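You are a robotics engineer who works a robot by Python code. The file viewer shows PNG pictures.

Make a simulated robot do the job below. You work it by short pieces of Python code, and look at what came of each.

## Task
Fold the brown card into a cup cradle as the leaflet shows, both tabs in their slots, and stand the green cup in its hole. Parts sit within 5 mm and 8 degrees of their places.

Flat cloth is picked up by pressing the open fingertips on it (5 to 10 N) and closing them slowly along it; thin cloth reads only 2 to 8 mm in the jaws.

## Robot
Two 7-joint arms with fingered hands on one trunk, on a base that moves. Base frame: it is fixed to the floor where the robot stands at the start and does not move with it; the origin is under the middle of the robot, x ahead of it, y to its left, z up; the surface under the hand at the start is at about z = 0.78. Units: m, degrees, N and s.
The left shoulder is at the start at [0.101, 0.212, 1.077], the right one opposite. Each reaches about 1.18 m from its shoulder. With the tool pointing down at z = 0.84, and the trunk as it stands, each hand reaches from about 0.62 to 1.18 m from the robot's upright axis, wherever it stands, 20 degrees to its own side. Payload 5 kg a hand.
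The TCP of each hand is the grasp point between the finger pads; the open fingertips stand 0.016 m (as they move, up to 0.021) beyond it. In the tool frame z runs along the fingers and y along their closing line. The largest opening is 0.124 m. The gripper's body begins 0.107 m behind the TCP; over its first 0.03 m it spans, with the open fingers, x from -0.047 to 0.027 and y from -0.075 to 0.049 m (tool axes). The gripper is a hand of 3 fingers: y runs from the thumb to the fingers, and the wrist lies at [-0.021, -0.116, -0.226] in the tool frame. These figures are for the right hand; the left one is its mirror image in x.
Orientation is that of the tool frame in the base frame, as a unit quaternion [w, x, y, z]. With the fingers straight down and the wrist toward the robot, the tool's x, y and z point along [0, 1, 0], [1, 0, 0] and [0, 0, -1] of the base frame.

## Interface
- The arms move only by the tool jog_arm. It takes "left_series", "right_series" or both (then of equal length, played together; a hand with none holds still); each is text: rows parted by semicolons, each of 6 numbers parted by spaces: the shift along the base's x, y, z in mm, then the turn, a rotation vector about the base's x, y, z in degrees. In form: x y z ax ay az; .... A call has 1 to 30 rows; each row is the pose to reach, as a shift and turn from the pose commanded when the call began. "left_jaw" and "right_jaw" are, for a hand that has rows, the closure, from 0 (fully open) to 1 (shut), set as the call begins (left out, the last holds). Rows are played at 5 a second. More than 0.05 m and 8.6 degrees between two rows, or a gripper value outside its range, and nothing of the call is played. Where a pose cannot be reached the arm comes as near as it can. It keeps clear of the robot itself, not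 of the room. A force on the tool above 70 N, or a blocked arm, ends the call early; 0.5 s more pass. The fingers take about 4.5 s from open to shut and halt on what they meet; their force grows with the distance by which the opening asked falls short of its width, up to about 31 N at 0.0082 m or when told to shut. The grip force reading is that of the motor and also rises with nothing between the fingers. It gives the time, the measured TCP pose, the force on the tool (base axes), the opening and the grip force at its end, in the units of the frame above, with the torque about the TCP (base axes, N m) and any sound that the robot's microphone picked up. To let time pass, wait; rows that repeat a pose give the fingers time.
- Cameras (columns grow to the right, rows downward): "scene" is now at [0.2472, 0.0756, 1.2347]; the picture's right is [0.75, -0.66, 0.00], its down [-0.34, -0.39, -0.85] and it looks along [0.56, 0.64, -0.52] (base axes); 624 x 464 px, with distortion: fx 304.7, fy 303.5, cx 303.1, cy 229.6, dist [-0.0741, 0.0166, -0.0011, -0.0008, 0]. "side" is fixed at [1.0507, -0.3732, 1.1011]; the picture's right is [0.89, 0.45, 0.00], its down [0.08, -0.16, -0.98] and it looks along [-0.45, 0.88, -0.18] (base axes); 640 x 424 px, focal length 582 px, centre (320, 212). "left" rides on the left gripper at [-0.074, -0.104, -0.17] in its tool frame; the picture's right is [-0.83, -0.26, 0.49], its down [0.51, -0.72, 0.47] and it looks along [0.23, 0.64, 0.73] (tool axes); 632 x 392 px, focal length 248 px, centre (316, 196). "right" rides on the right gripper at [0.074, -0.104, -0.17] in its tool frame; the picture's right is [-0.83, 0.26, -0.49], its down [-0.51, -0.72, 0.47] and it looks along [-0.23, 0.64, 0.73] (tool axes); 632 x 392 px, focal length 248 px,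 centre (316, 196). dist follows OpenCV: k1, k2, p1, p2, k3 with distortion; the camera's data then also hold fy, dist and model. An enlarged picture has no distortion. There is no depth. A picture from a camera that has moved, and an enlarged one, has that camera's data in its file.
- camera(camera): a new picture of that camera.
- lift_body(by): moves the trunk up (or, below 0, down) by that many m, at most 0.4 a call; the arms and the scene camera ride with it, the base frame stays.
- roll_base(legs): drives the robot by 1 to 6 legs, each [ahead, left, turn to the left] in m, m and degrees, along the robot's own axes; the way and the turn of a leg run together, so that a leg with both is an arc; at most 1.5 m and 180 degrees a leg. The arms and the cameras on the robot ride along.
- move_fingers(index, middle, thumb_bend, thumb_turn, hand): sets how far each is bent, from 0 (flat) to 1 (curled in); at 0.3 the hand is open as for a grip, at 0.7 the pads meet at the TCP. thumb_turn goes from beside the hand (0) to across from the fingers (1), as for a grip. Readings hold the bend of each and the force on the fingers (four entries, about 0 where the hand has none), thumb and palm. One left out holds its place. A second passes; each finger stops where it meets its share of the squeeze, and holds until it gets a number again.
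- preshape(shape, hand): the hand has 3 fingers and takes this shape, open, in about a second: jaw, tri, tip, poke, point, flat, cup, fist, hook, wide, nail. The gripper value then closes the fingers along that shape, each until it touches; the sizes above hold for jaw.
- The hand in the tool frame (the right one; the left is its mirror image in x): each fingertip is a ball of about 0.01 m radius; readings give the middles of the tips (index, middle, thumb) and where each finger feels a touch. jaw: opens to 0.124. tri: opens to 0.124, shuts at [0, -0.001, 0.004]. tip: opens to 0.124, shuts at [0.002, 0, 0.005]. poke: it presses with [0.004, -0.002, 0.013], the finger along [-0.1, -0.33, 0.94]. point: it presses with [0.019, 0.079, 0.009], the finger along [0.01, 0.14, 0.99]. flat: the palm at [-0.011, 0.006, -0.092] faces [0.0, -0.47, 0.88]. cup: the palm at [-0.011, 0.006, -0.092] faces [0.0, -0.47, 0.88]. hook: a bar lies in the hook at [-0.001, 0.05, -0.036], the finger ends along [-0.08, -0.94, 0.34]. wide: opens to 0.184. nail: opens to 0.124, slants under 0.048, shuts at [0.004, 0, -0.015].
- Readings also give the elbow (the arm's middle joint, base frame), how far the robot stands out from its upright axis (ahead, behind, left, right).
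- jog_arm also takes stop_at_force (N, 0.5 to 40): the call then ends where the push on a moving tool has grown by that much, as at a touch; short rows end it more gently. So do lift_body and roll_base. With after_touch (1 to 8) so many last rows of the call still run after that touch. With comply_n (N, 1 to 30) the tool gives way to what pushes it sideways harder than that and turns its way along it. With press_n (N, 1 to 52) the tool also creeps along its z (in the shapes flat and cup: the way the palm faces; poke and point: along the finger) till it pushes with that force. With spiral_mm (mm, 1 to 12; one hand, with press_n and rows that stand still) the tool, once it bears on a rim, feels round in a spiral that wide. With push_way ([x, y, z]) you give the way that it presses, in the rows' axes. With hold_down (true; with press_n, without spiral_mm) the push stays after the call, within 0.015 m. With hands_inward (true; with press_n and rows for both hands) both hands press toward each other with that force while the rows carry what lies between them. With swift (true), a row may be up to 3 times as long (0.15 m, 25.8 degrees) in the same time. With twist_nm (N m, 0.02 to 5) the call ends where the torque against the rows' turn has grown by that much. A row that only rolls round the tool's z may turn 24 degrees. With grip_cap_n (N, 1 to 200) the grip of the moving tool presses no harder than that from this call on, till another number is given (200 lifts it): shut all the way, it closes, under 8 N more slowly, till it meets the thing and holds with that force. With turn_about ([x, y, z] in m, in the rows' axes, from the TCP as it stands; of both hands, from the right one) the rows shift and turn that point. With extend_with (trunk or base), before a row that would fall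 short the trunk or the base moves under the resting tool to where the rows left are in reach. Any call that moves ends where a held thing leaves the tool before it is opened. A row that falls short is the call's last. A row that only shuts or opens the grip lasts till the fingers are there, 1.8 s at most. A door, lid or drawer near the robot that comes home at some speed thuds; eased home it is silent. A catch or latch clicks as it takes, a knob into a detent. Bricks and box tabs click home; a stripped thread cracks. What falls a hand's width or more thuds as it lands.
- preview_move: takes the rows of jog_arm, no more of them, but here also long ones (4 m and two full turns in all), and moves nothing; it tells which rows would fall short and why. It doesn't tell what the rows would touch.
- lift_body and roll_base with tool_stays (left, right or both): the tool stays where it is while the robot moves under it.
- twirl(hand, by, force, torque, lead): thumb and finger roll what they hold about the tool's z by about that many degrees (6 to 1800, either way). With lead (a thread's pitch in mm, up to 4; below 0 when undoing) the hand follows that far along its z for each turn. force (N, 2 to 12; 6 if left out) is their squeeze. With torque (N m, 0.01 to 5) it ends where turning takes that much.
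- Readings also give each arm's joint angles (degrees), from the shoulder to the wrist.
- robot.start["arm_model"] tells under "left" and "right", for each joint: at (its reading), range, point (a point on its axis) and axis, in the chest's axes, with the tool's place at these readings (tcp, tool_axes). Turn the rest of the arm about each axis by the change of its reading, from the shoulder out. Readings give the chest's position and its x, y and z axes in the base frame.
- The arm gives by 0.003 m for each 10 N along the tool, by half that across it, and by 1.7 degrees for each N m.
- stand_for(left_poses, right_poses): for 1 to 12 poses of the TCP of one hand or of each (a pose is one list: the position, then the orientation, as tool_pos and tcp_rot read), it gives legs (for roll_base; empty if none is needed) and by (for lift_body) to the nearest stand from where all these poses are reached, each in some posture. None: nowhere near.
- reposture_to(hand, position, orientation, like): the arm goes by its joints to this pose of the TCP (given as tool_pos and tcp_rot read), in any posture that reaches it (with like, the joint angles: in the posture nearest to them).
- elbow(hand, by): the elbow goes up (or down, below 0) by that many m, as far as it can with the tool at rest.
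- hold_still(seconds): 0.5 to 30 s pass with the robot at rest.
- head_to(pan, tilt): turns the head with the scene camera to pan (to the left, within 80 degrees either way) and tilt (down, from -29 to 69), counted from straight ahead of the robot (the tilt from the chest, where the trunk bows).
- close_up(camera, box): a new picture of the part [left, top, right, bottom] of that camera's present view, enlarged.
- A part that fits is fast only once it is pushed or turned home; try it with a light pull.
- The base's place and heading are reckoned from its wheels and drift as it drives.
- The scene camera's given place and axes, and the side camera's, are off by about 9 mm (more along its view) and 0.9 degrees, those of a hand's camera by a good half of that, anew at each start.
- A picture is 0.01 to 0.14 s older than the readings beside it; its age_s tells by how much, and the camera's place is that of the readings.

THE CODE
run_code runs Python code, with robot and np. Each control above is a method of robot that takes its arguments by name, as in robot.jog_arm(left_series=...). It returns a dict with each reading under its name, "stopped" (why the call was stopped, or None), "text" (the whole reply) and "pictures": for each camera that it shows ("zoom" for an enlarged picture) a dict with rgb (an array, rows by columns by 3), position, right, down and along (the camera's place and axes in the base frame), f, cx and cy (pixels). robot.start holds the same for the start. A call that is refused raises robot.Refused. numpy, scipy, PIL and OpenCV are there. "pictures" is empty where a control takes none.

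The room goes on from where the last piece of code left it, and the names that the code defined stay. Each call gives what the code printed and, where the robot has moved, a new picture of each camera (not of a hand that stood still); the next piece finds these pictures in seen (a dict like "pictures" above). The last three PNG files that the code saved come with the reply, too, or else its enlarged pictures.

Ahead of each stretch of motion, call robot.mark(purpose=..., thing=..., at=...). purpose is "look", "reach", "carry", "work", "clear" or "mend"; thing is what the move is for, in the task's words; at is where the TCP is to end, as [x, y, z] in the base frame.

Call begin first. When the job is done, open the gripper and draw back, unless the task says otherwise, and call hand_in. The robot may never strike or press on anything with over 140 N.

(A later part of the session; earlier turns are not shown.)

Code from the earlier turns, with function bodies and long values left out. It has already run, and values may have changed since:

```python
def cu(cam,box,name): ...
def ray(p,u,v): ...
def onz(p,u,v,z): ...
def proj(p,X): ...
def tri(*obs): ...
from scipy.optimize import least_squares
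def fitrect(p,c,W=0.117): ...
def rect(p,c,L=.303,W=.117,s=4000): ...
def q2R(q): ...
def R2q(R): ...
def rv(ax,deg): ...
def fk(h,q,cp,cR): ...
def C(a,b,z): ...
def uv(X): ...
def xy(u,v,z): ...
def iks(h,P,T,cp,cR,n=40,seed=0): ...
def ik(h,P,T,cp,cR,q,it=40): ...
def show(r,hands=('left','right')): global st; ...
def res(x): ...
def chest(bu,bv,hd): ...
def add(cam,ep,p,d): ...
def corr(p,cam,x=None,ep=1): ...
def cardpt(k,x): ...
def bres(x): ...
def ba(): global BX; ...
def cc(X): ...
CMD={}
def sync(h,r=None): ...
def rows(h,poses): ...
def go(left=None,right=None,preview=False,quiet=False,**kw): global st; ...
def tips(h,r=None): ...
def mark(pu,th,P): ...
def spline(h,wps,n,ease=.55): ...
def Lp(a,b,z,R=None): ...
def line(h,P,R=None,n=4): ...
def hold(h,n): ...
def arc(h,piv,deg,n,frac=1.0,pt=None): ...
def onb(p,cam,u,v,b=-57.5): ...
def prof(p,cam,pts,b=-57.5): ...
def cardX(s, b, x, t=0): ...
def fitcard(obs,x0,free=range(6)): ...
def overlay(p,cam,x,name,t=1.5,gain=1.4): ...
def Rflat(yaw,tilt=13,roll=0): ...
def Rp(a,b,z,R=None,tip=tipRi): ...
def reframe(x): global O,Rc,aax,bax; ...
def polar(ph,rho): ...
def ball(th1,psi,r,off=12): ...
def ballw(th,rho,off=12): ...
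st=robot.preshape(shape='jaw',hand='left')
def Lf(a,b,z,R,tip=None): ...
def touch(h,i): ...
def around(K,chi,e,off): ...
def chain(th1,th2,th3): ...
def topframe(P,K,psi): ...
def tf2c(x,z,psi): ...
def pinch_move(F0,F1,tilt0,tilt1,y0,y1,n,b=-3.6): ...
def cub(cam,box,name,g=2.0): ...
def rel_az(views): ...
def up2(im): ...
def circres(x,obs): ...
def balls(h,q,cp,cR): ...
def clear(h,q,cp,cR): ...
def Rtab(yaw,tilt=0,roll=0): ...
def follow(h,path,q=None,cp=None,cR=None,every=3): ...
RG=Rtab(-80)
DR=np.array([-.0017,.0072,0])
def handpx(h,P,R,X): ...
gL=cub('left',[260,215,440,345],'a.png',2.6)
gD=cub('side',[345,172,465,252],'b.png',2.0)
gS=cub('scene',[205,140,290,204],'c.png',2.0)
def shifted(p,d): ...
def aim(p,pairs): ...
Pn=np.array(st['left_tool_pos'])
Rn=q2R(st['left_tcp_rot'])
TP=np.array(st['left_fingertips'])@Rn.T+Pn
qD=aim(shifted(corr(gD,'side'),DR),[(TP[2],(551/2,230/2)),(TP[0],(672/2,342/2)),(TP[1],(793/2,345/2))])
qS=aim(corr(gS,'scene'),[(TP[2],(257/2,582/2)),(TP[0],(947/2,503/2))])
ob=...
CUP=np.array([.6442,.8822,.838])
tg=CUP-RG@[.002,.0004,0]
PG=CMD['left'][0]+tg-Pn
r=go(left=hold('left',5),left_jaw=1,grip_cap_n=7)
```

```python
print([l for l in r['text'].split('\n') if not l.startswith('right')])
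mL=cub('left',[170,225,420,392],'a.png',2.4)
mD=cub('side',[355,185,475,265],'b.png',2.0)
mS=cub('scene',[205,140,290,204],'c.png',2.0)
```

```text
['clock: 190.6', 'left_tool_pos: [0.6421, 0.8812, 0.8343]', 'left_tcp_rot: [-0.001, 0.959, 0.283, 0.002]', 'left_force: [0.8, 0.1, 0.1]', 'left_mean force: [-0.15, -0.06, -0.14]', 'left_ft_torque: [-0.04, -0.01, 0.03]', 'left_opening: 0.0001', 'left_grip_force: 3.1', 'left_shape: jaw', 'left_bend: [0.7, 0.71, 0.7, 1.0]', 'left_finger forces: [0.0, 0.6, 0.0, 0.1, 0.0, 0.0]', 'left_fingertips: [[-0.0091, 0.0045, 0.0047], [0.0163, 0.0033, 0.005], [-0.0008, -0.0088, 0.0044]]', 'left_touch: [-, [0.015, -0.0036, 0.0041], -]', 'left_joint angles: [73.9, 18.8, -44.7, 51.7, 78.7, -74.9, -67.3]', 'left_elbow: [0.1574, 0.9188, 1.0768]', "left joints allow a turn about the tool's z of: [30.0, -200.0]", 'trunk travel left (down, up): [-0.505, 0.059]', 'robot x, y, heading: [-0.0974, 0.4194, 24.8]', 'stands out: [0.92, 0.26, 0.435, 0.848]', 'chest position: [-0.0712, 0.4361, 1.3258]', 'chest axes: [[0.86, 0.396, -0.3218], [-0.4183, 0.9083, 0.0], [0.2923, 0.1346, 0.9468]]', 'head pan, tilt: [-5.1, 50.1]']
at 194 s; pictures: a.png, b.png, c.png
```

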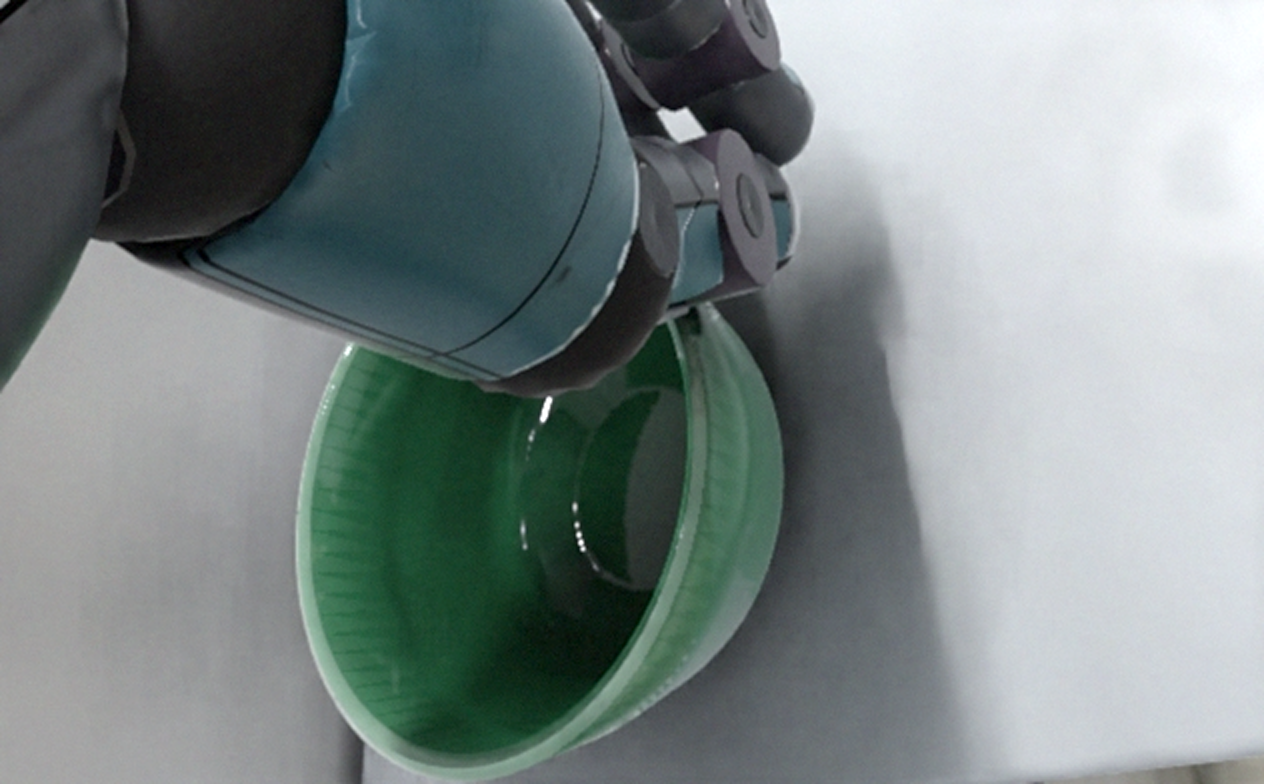

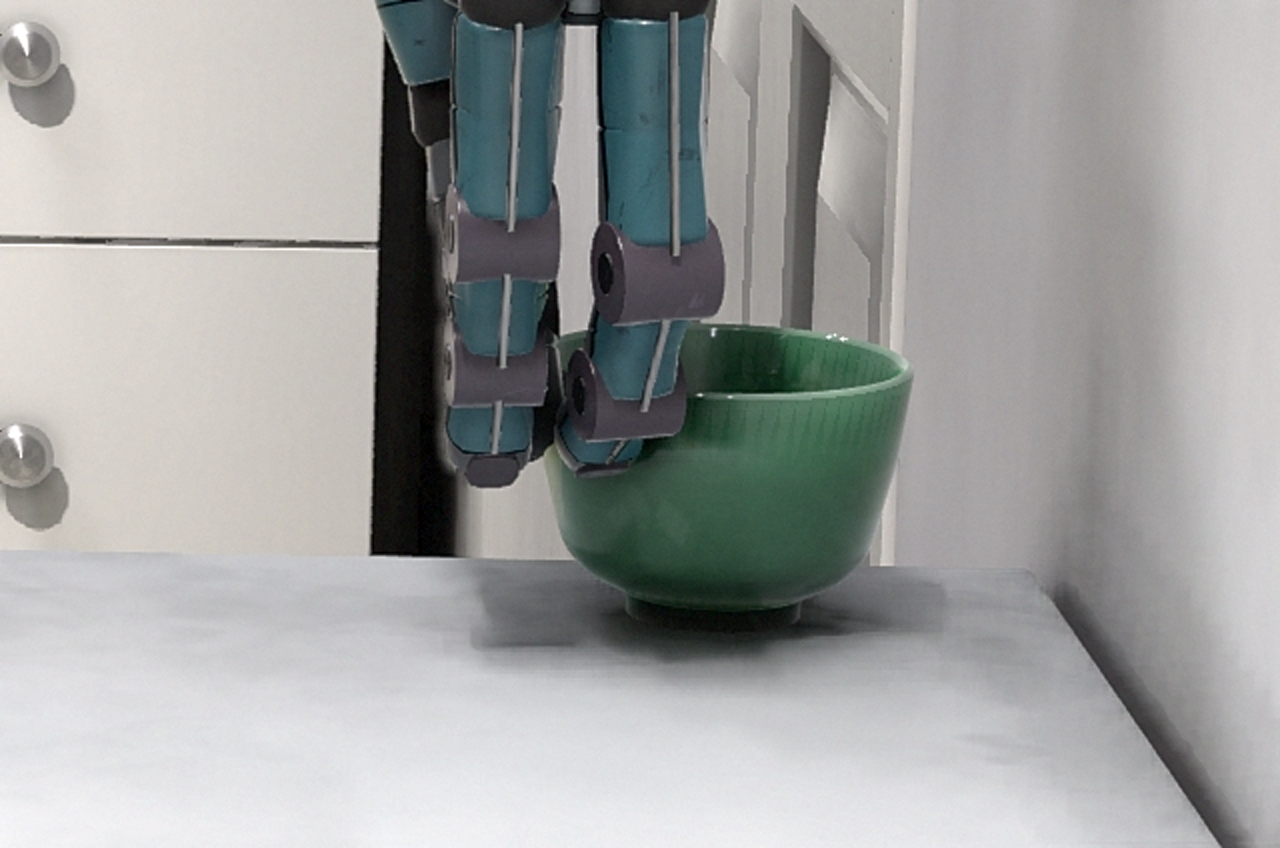

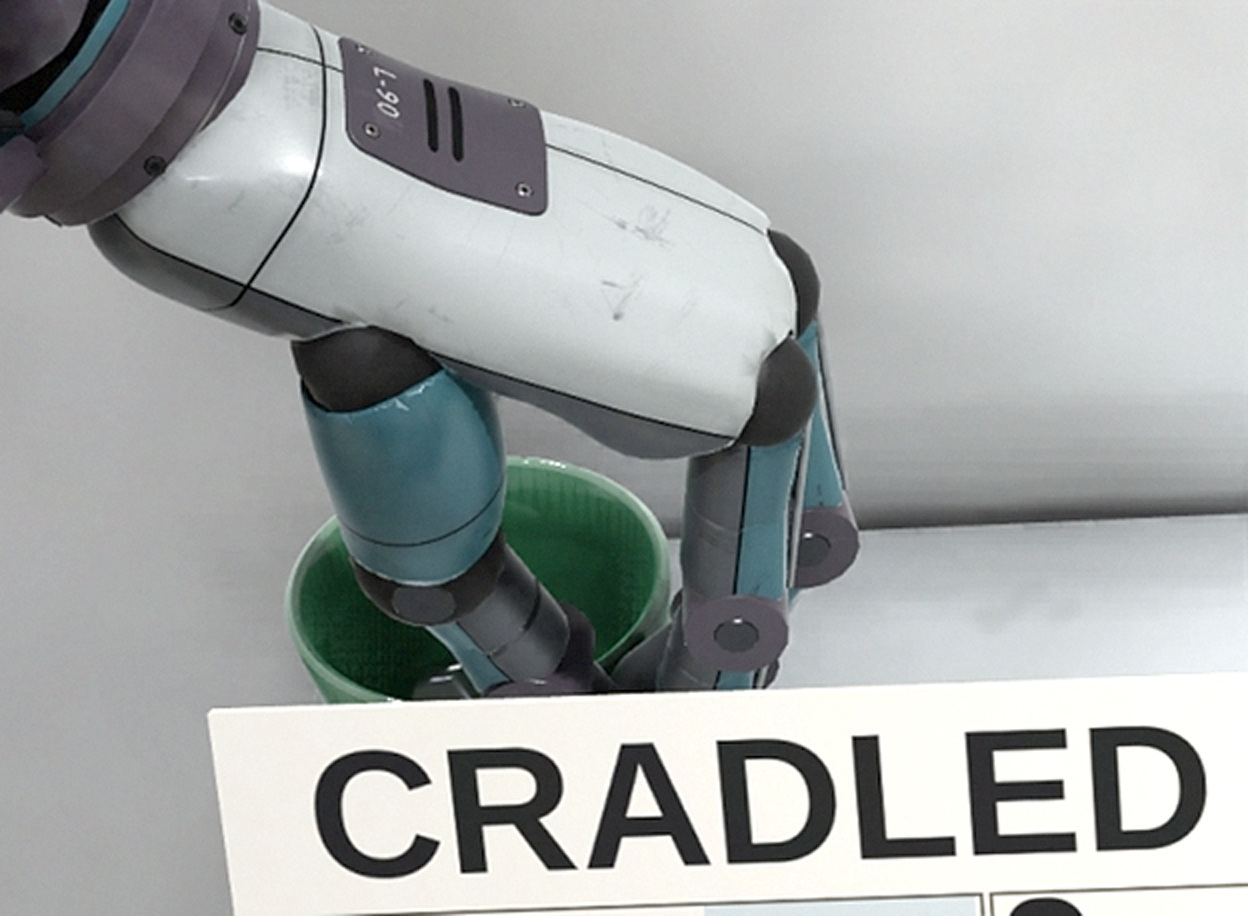

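```python
Pn=np.array(st['left_tool_pos']);Rn=q2R(st['left_tcp_rot']);TP=np.array(st['left_fingertips'])@Rn.T+Pn
def off(p,d):
    q=dict(p);q['cx']=p['cx']+d[0];q['cy']=p['cy']+d[1];return q
qD=off(shifted(corr(mD,'side'),DR),(-4.8,1.8));qS=off(corr(mS,'scene'),(2.3,5.2));qL=corr(mL,'left')
ob=[(qL,np.array([(349,342),(312,430),(295,540),(308,660),(370,745),(470,779),(560,750),(640,665),(690,540),(707,420),(692,320)])/2),
(qD,np.array([(560,338),(700,324),(800,329),(880,346),(914,372),(870,393),(780,402),(700,402)])/2),
(qS,np.array([(510,457),(580,470),(640,510),(670,575),(655,625),(335,512),(297,565),(285,615),(310,670)])/2)]
for sel in [(0,1,2),(1,2),(0,1),(0,2)]:
    o=least_squares(circres,[.66,.94,.837,.042],args=([ob[i] for i in sel],),diff_step=1e-4)
    print(sel,o.x.round(4),'uv',uv(o.x[:3]).round(3),'tool',(Rn.T@(o.x[:3]-Pn)).round(4),np.abs(o.fun).max().round(1))
    if sel==(0,1,2): CUP2=o.x[:3].copy()
print('tip dist',np.linalg.norm((TP-CUP2)[:,:2],axis=1))
print('table corner',uv(onz(qS,342/2,552/2,.779)).round(3),uv(onz(qD,1032/2,572/2,.779)).round(3),'edge',uv(onz(qL,1262/2,759/2,.779)).round(3),uv(onz(qL,1000/2,782/2,.779)).round(3),'back',uv(onz(qL,363/2,770/2,.779)).round(3))
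print(mL['position'],mD.get('age_s'))
cub('left',[220,130,400,320],'a.png',2.6);
```

```text
(0, 1, 2) [0.6696 0.9356 0.8374 0.0426] uv [0.982 0.6   0.837] tool [ 0.0526 -0.0307 -0.0029] 3.0
(1, 2) [0.6693 0.9336 0.838  0.0419] uv [0.981 0.598 0.838] tool [ 0.0513 -0.0292 -0.0035] 1.4
(0, 1) [0.6693 0.9367 0.8377 0.0424] uv [0.982 0.601 0.838] tool [ 0.053  -0.0318 -0.0032] 1.0
(0, 2) [0.6737 0.9375 0.8322 0.0431] uv [0.986 0.6   0.832] tool [ 0.0571 -0.0301  0.0024] 1.7
tip dist [0.071  0.0498 0.0577]
table corner [1.062 0.647 0.779] [1.061 0.653 0.779] edge [0.886 0.654 0.779] [0.926 0.653 0.779] back [1.061 0.638 0.779]
[0.5252 0.9279 1.0054] 0.07
at 196 s; pictures: a.png
```

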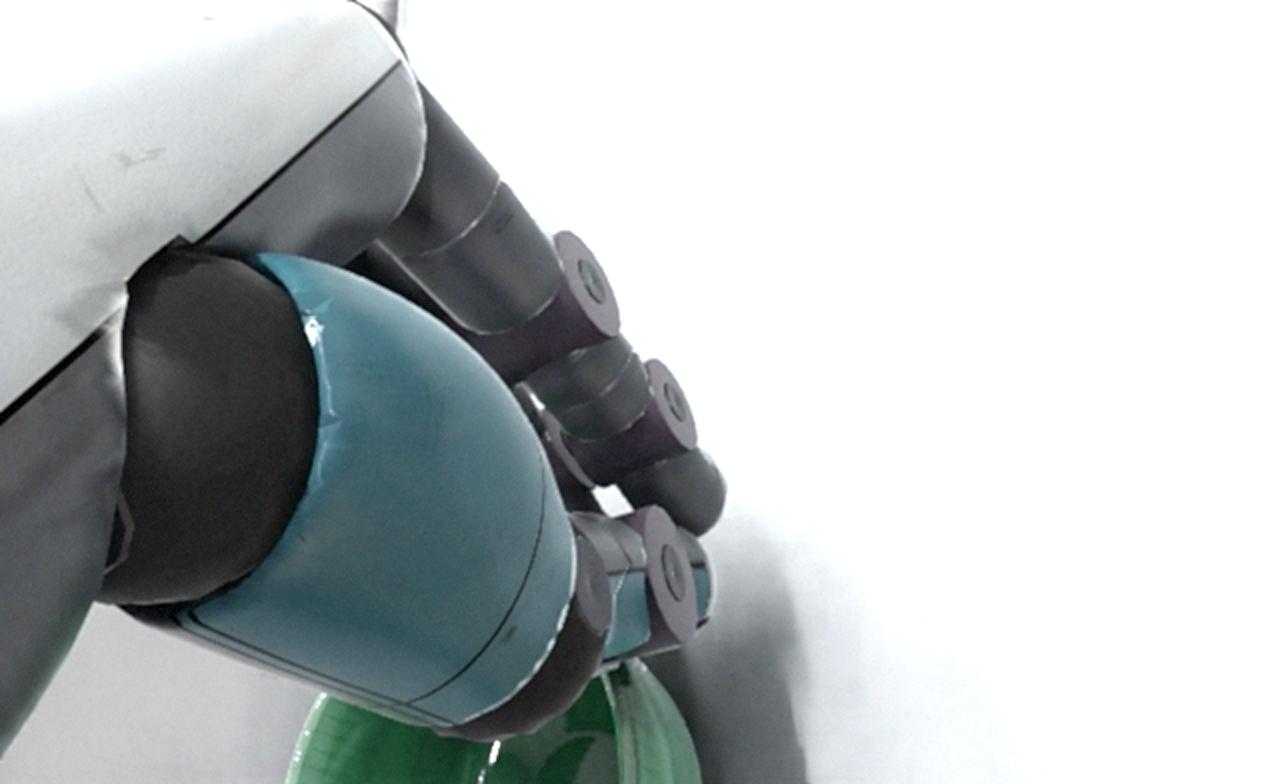

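```python
CUP=np.array([.6694,.935,.838]);RG2=Rtab(-72)
P0,R0=CMD['left'];err=P0-Pn
tg=CUP-RG2@[.001,.0004,0]+err;tg[2]=.868
pl=spline('left',[(P0+R0@[-.009,.004,-.008],R0),(P0+R0@[-.008,.003,-.032],R0),((P0+tg)/2*[1,1,0]+[0,0,.878],Rtab(-76)),(tg,RG2)],18,.3)
follow('left',pl,every=6)
mark('mend','green cup',tg)
r=go(left=pl,left_jaw=.12,grip_cap_n=200)
gL=cub('left',[240,205,420,335],'a.png',2.4)
gD=cub('side',[360,175,480,255],'b.png',2.0)
gS=cub('scene',[200,135,285,199],'c.png',2.0)
```

```text
0 [0.934 0.557 0.838] [ 74.  19. -45.  53.  79. -75. -66.] leaf 0.082 wall 0.056 el [0.51 0.78 1.08] wr [0.93 0.68 1.06] e0.000
6 [0.933 0.558 0.872] [ 75.  20. -44.  56.  79. -77. -63.] leaf 0.092 wall 0.057 el [0.51 0.79 1.08] wr [0.93 0.68 1.1 ] e0.000
12 [0.965 0.583 0.878] [ 78.  19. -44.  49.  78. -76. -64.] leaf 0.108 wall 0.035 el [0.52 0.79 1.1 ] wr [0.96 0.7  1.1 ] e0.000
17 [0.982 0.599 0.868] [ 79.  18. -43.  43.  78. -74. -65.] leaf 0.113 wall 0.021 el [0.53 0.78 1.11] wr [0.97 0.72 1.09] e0.000
stopped: None t 200.0
left pos [0.6696, 0.9341, 0.8664] F [0.3, 0.0, -0.6] T [-0.04, -0.02, 0.02] open 0.1089 gf 0.1 ff [0.1, 0.0, 0.0, 0.0, 0.1, 0.1] bend [0.35, 0.35, 0.36, 0.98]
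   q [78.7, 17.6, -42.5, 43.2, 77.5, -74.2, -65.8] elbow uv [0.526 0.777 1.109] tips [[-0.0085, 0.0649, 0.0054], [0.0165, 0.0645, 0.0054], [0.0009, -0.0656, 0.0031]]
at 200 s; pictures: scene, left, side, a.png, b.png, c.png
```

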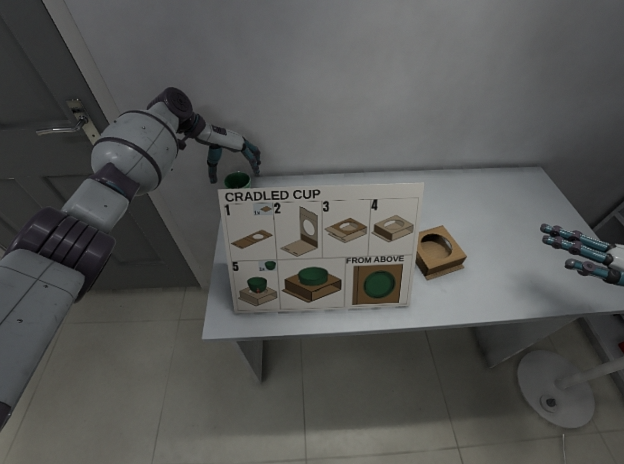

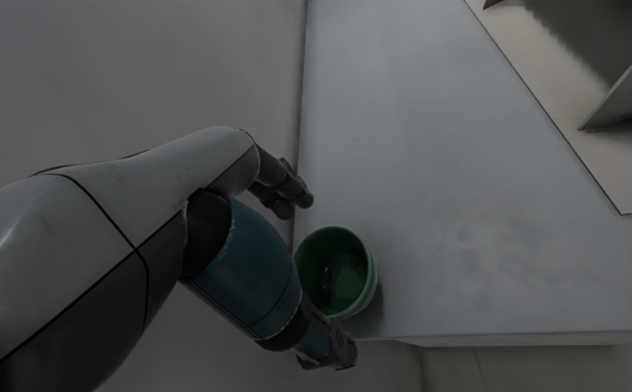

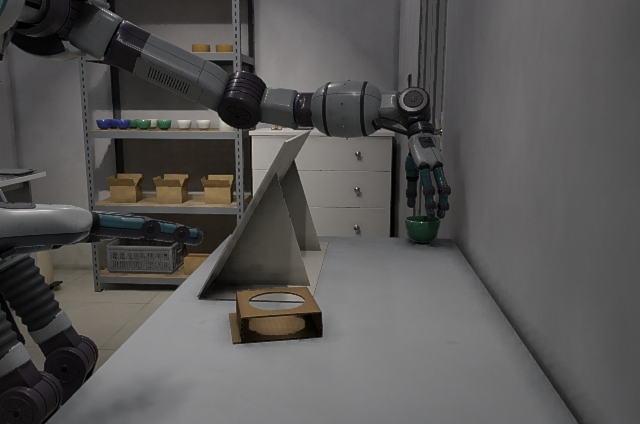

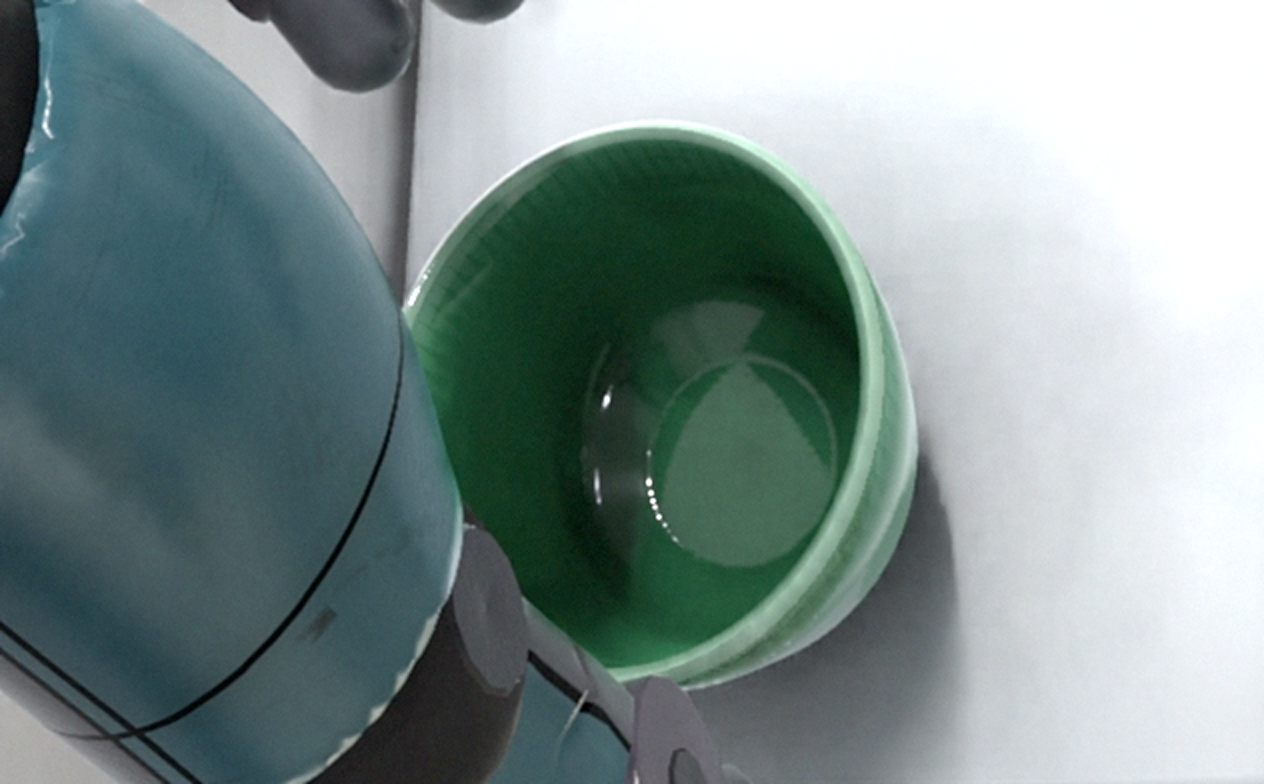

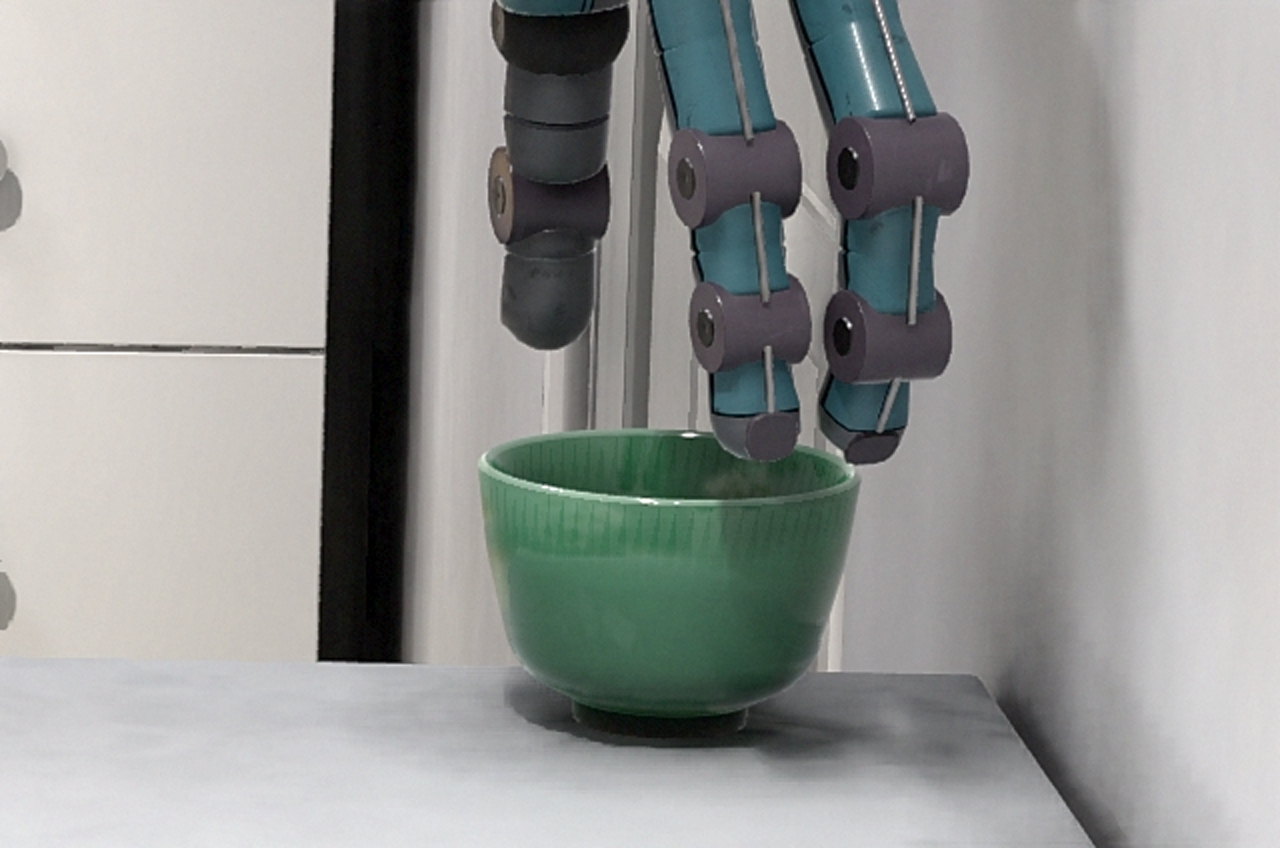

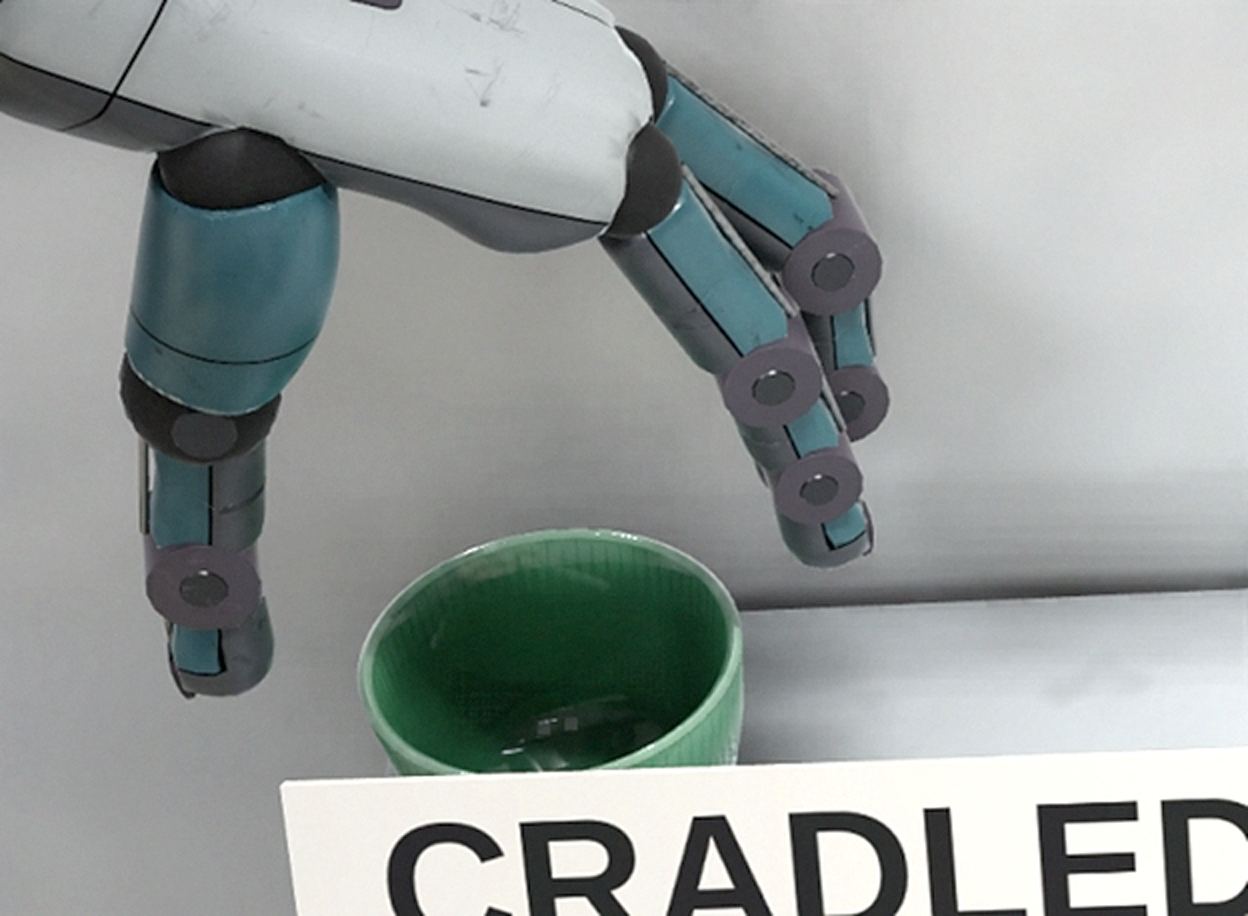

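```python
Pn=np.array(st['left_tool_pos']);Rn=q2R(st['left_tcp_rot']);TP=np.array(st['left_fingertips'])@Rn.T+Pn
qD=aim(shifted(corr(gD,'side'),DR),[(TP[2],(547/2,304/2)),(TP[0],(756/2,417/2)),(TP[1],(862/2,415/2))])
qS=aim(corr(gS,'scene'),[(TP[2],(222/2,646/2)),(TP[0],(828/2,521/2))])
qL=corr(gL,'left');aim(qL,[(TP[1],(359/2,37/2))])
ob=[(qL,np.array([(402,308),(455,228),(550,150),(660,120),(760,145),(840,225),(884,350),(865,490),(800,600),(700,668)])/2),
(qD,np.array([(477,463),(520,438),(630,429),(700,431),(830,454),(862,478),(810,499),(685,507),(570,499),(505,483)])/2),
(qS,np.array([(358,675),(385,606),(465,550),(570,528),(670,546),(725,588),(743,645),(715,712),(640,762),(440,769),(380,730)])/2)]
for sel in [(0,1,2),(1,2),(0,1),(0,2)]:
    o=least_squares(circres,[*CUP,.042],args=([ob[i] for i in sel],),diff_step=1e-4)
    print(sel,o.x.round(4),'tool',(Rn.T@(o.x[:3]-Pn)).round(4),np.abs(o.fun).max().round(1))
print(Rn[:,2],CMD['left'][0])
```

```text
offsets px [[-8.0, -0.1], [-7.4, -0.3], [-8.5, 1.4]] mm/px 0.467
offsets px [[3.6, 9.6], [0.2, 5.0]] mm/px 0.445
offsets px [[6.3, 8.8]] mm/px 0.341
(0, 1, 2) [0.6699 0.9362 0.8367 0.0423] tool [ 0.0017 -0.0014  0.0297] 3.7
(1, 2) [0.6715 0.934  0.8378 0.0419] tool [0.0014 0.0013 0.0286] 0.7
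(0, 1) [0.6686 0.9384 0.8369 0.0424] tool [ 0.0021 -0.0039  0.0295] 2.0
(0, 2) [0.6709 0.9364 0.8349 0.0426] tool [ 0.0026 -0.001   0.0315] 3.9
[-0.0012 -0.0026 -1.    ] [0.6704 0.9348 0.868 ]
at 200 s; pictures: none, as the robot has not moved
```

```python
PG=CMD['left'][0].copy();PG[2]=.8355
mark('reach','green cup',PG)
r=go(left=spline('left',[(PG,RG2)],5,.8),left_jaw=.2,quiet=True);print(r['left_tool_pos'],r['left_finger forces'],r['left_opening'],r['left_fingertips'])
assert max(r['left_finger forces'])<.6
r=go(left=hold('left',1),left_jaw=.335)
def look3():
    global gL,gD,gS
    gL=cub('left',[225,170,425,325],'a.png',2.4)
    gD=cub('side',[370,185,475,255],'b.png',2.0)
    gS=cub('scene',[205,150,270,199],'c.png',2.0)
look3()
```

```text
[0.6695, 0.9354, 0.8351] [0.0, 0.0, 0.0, 0.1, 0.0, 0.1] 0.1022 [[-0.0076, 0.0582, 0.0052], [0.0159, 0.0585, 0.0046], [0.0011, -0.0613, 0.0047]]
stopped: None t 202.7
left pos [0.6696, 0.9354, 0.8348] F [-0.7, -0.2, 0.0] T [-0.03, -0.01, -0.02] open 0.0847 gf 0.1 ff [0.0, 0.1, 0.0, 0.0, 0.0, 0.1] bend [0.43, 0.44, 0.42, 0.99]
   q [78.0, 16.2, -42.1, 39.2, 77.3, -72.3, -69.1] elbow uv [0.53  0.763 1.101] tips [[-0.009, 0.0507, 0.0053], [0.0159, 0.0504, 0.0049], [-0.0004, -0.053, 0.0034]]
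at 203 s; pictures: scene, left, side, a.png, b.png, c.png
```

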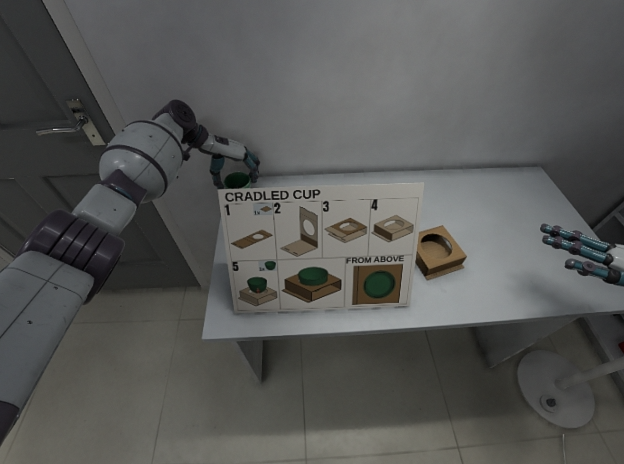

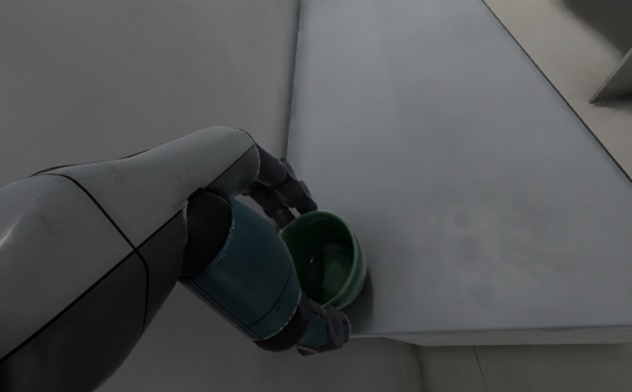

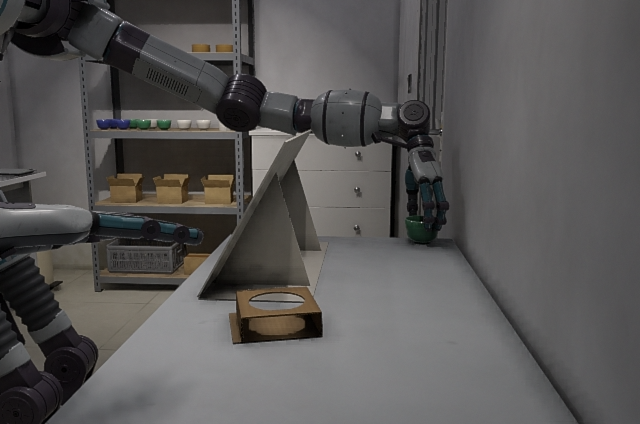

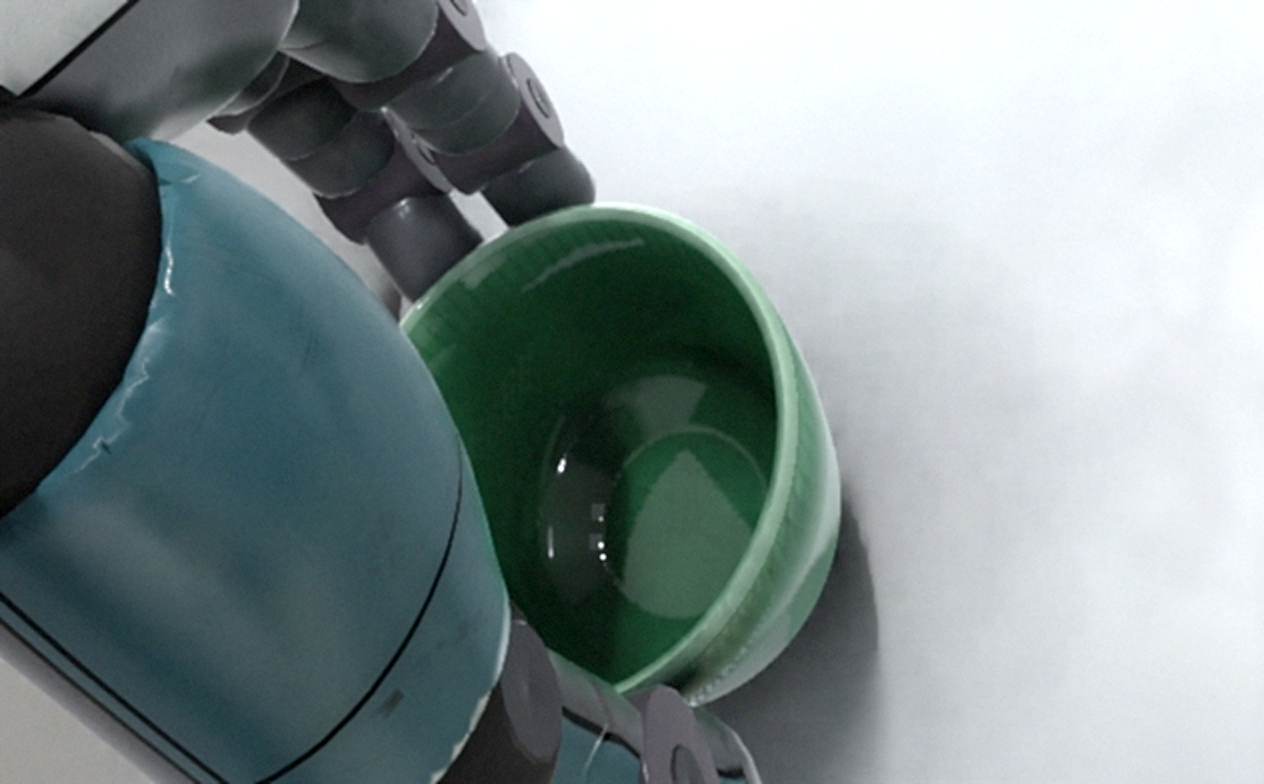

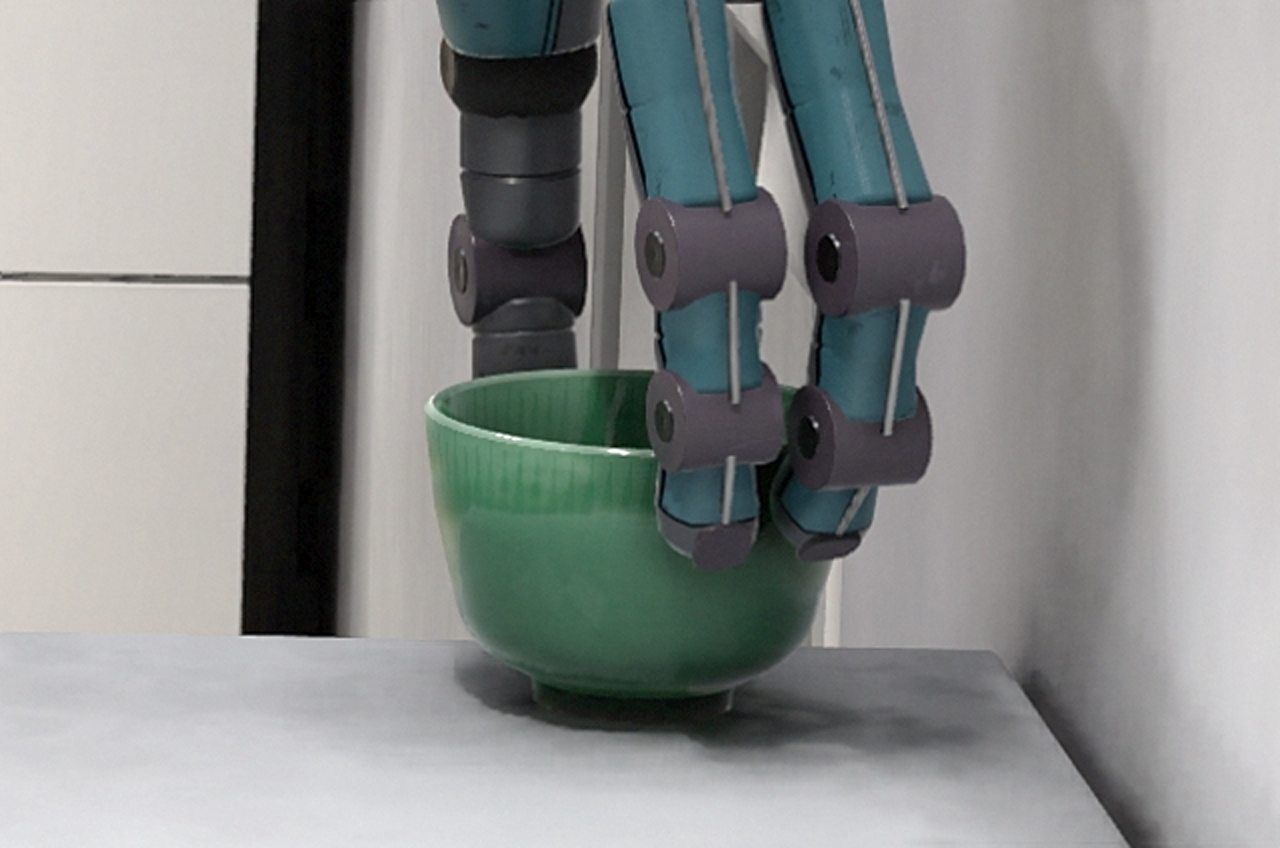

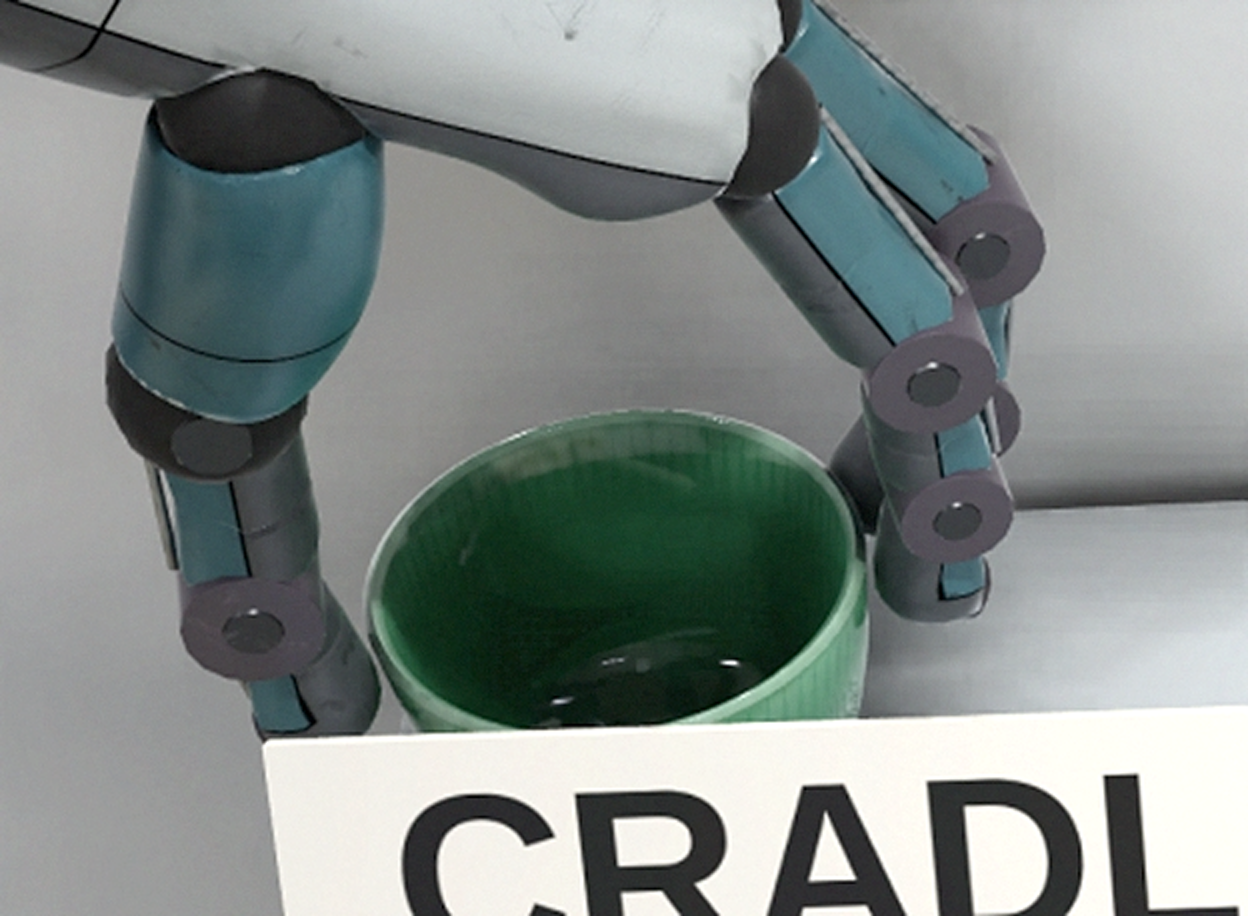

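```python
r=go(left=hold('left',3),left_jaw=.375)
look3()
```

```text
stopped: None t 204.3
left pos [0.6696, 0.9353, 0.8346] F [-0.2, -0.2, 0.9] T [-0.01, -0.03, 0.0] open 0.078 gf 1.5 ff [1.2, 1.0, 0.0, 0.0, 2.1, 0.0] bend [0.45, 0.46, 0.44, 0.99]
   q [78.0, 16.2, -42.1, 39.2, 77.3, -72.3, -69.1] elbow uv [0.53  0.763 1.101] tips [[-0.0091, 0.0483, 0.0052], [0.0162, 0.0475, 0.0047], [0.0001, -0.0488, 0.0043]]
   left_touch [[-0.0062, 0.0403, 0.0042], [0.012, 0.0388, 0.0045], [0.0005, -0.04, -0.0002]]
at 204 s; pictures: scene, left, side, a.png, b.png, c.png
```

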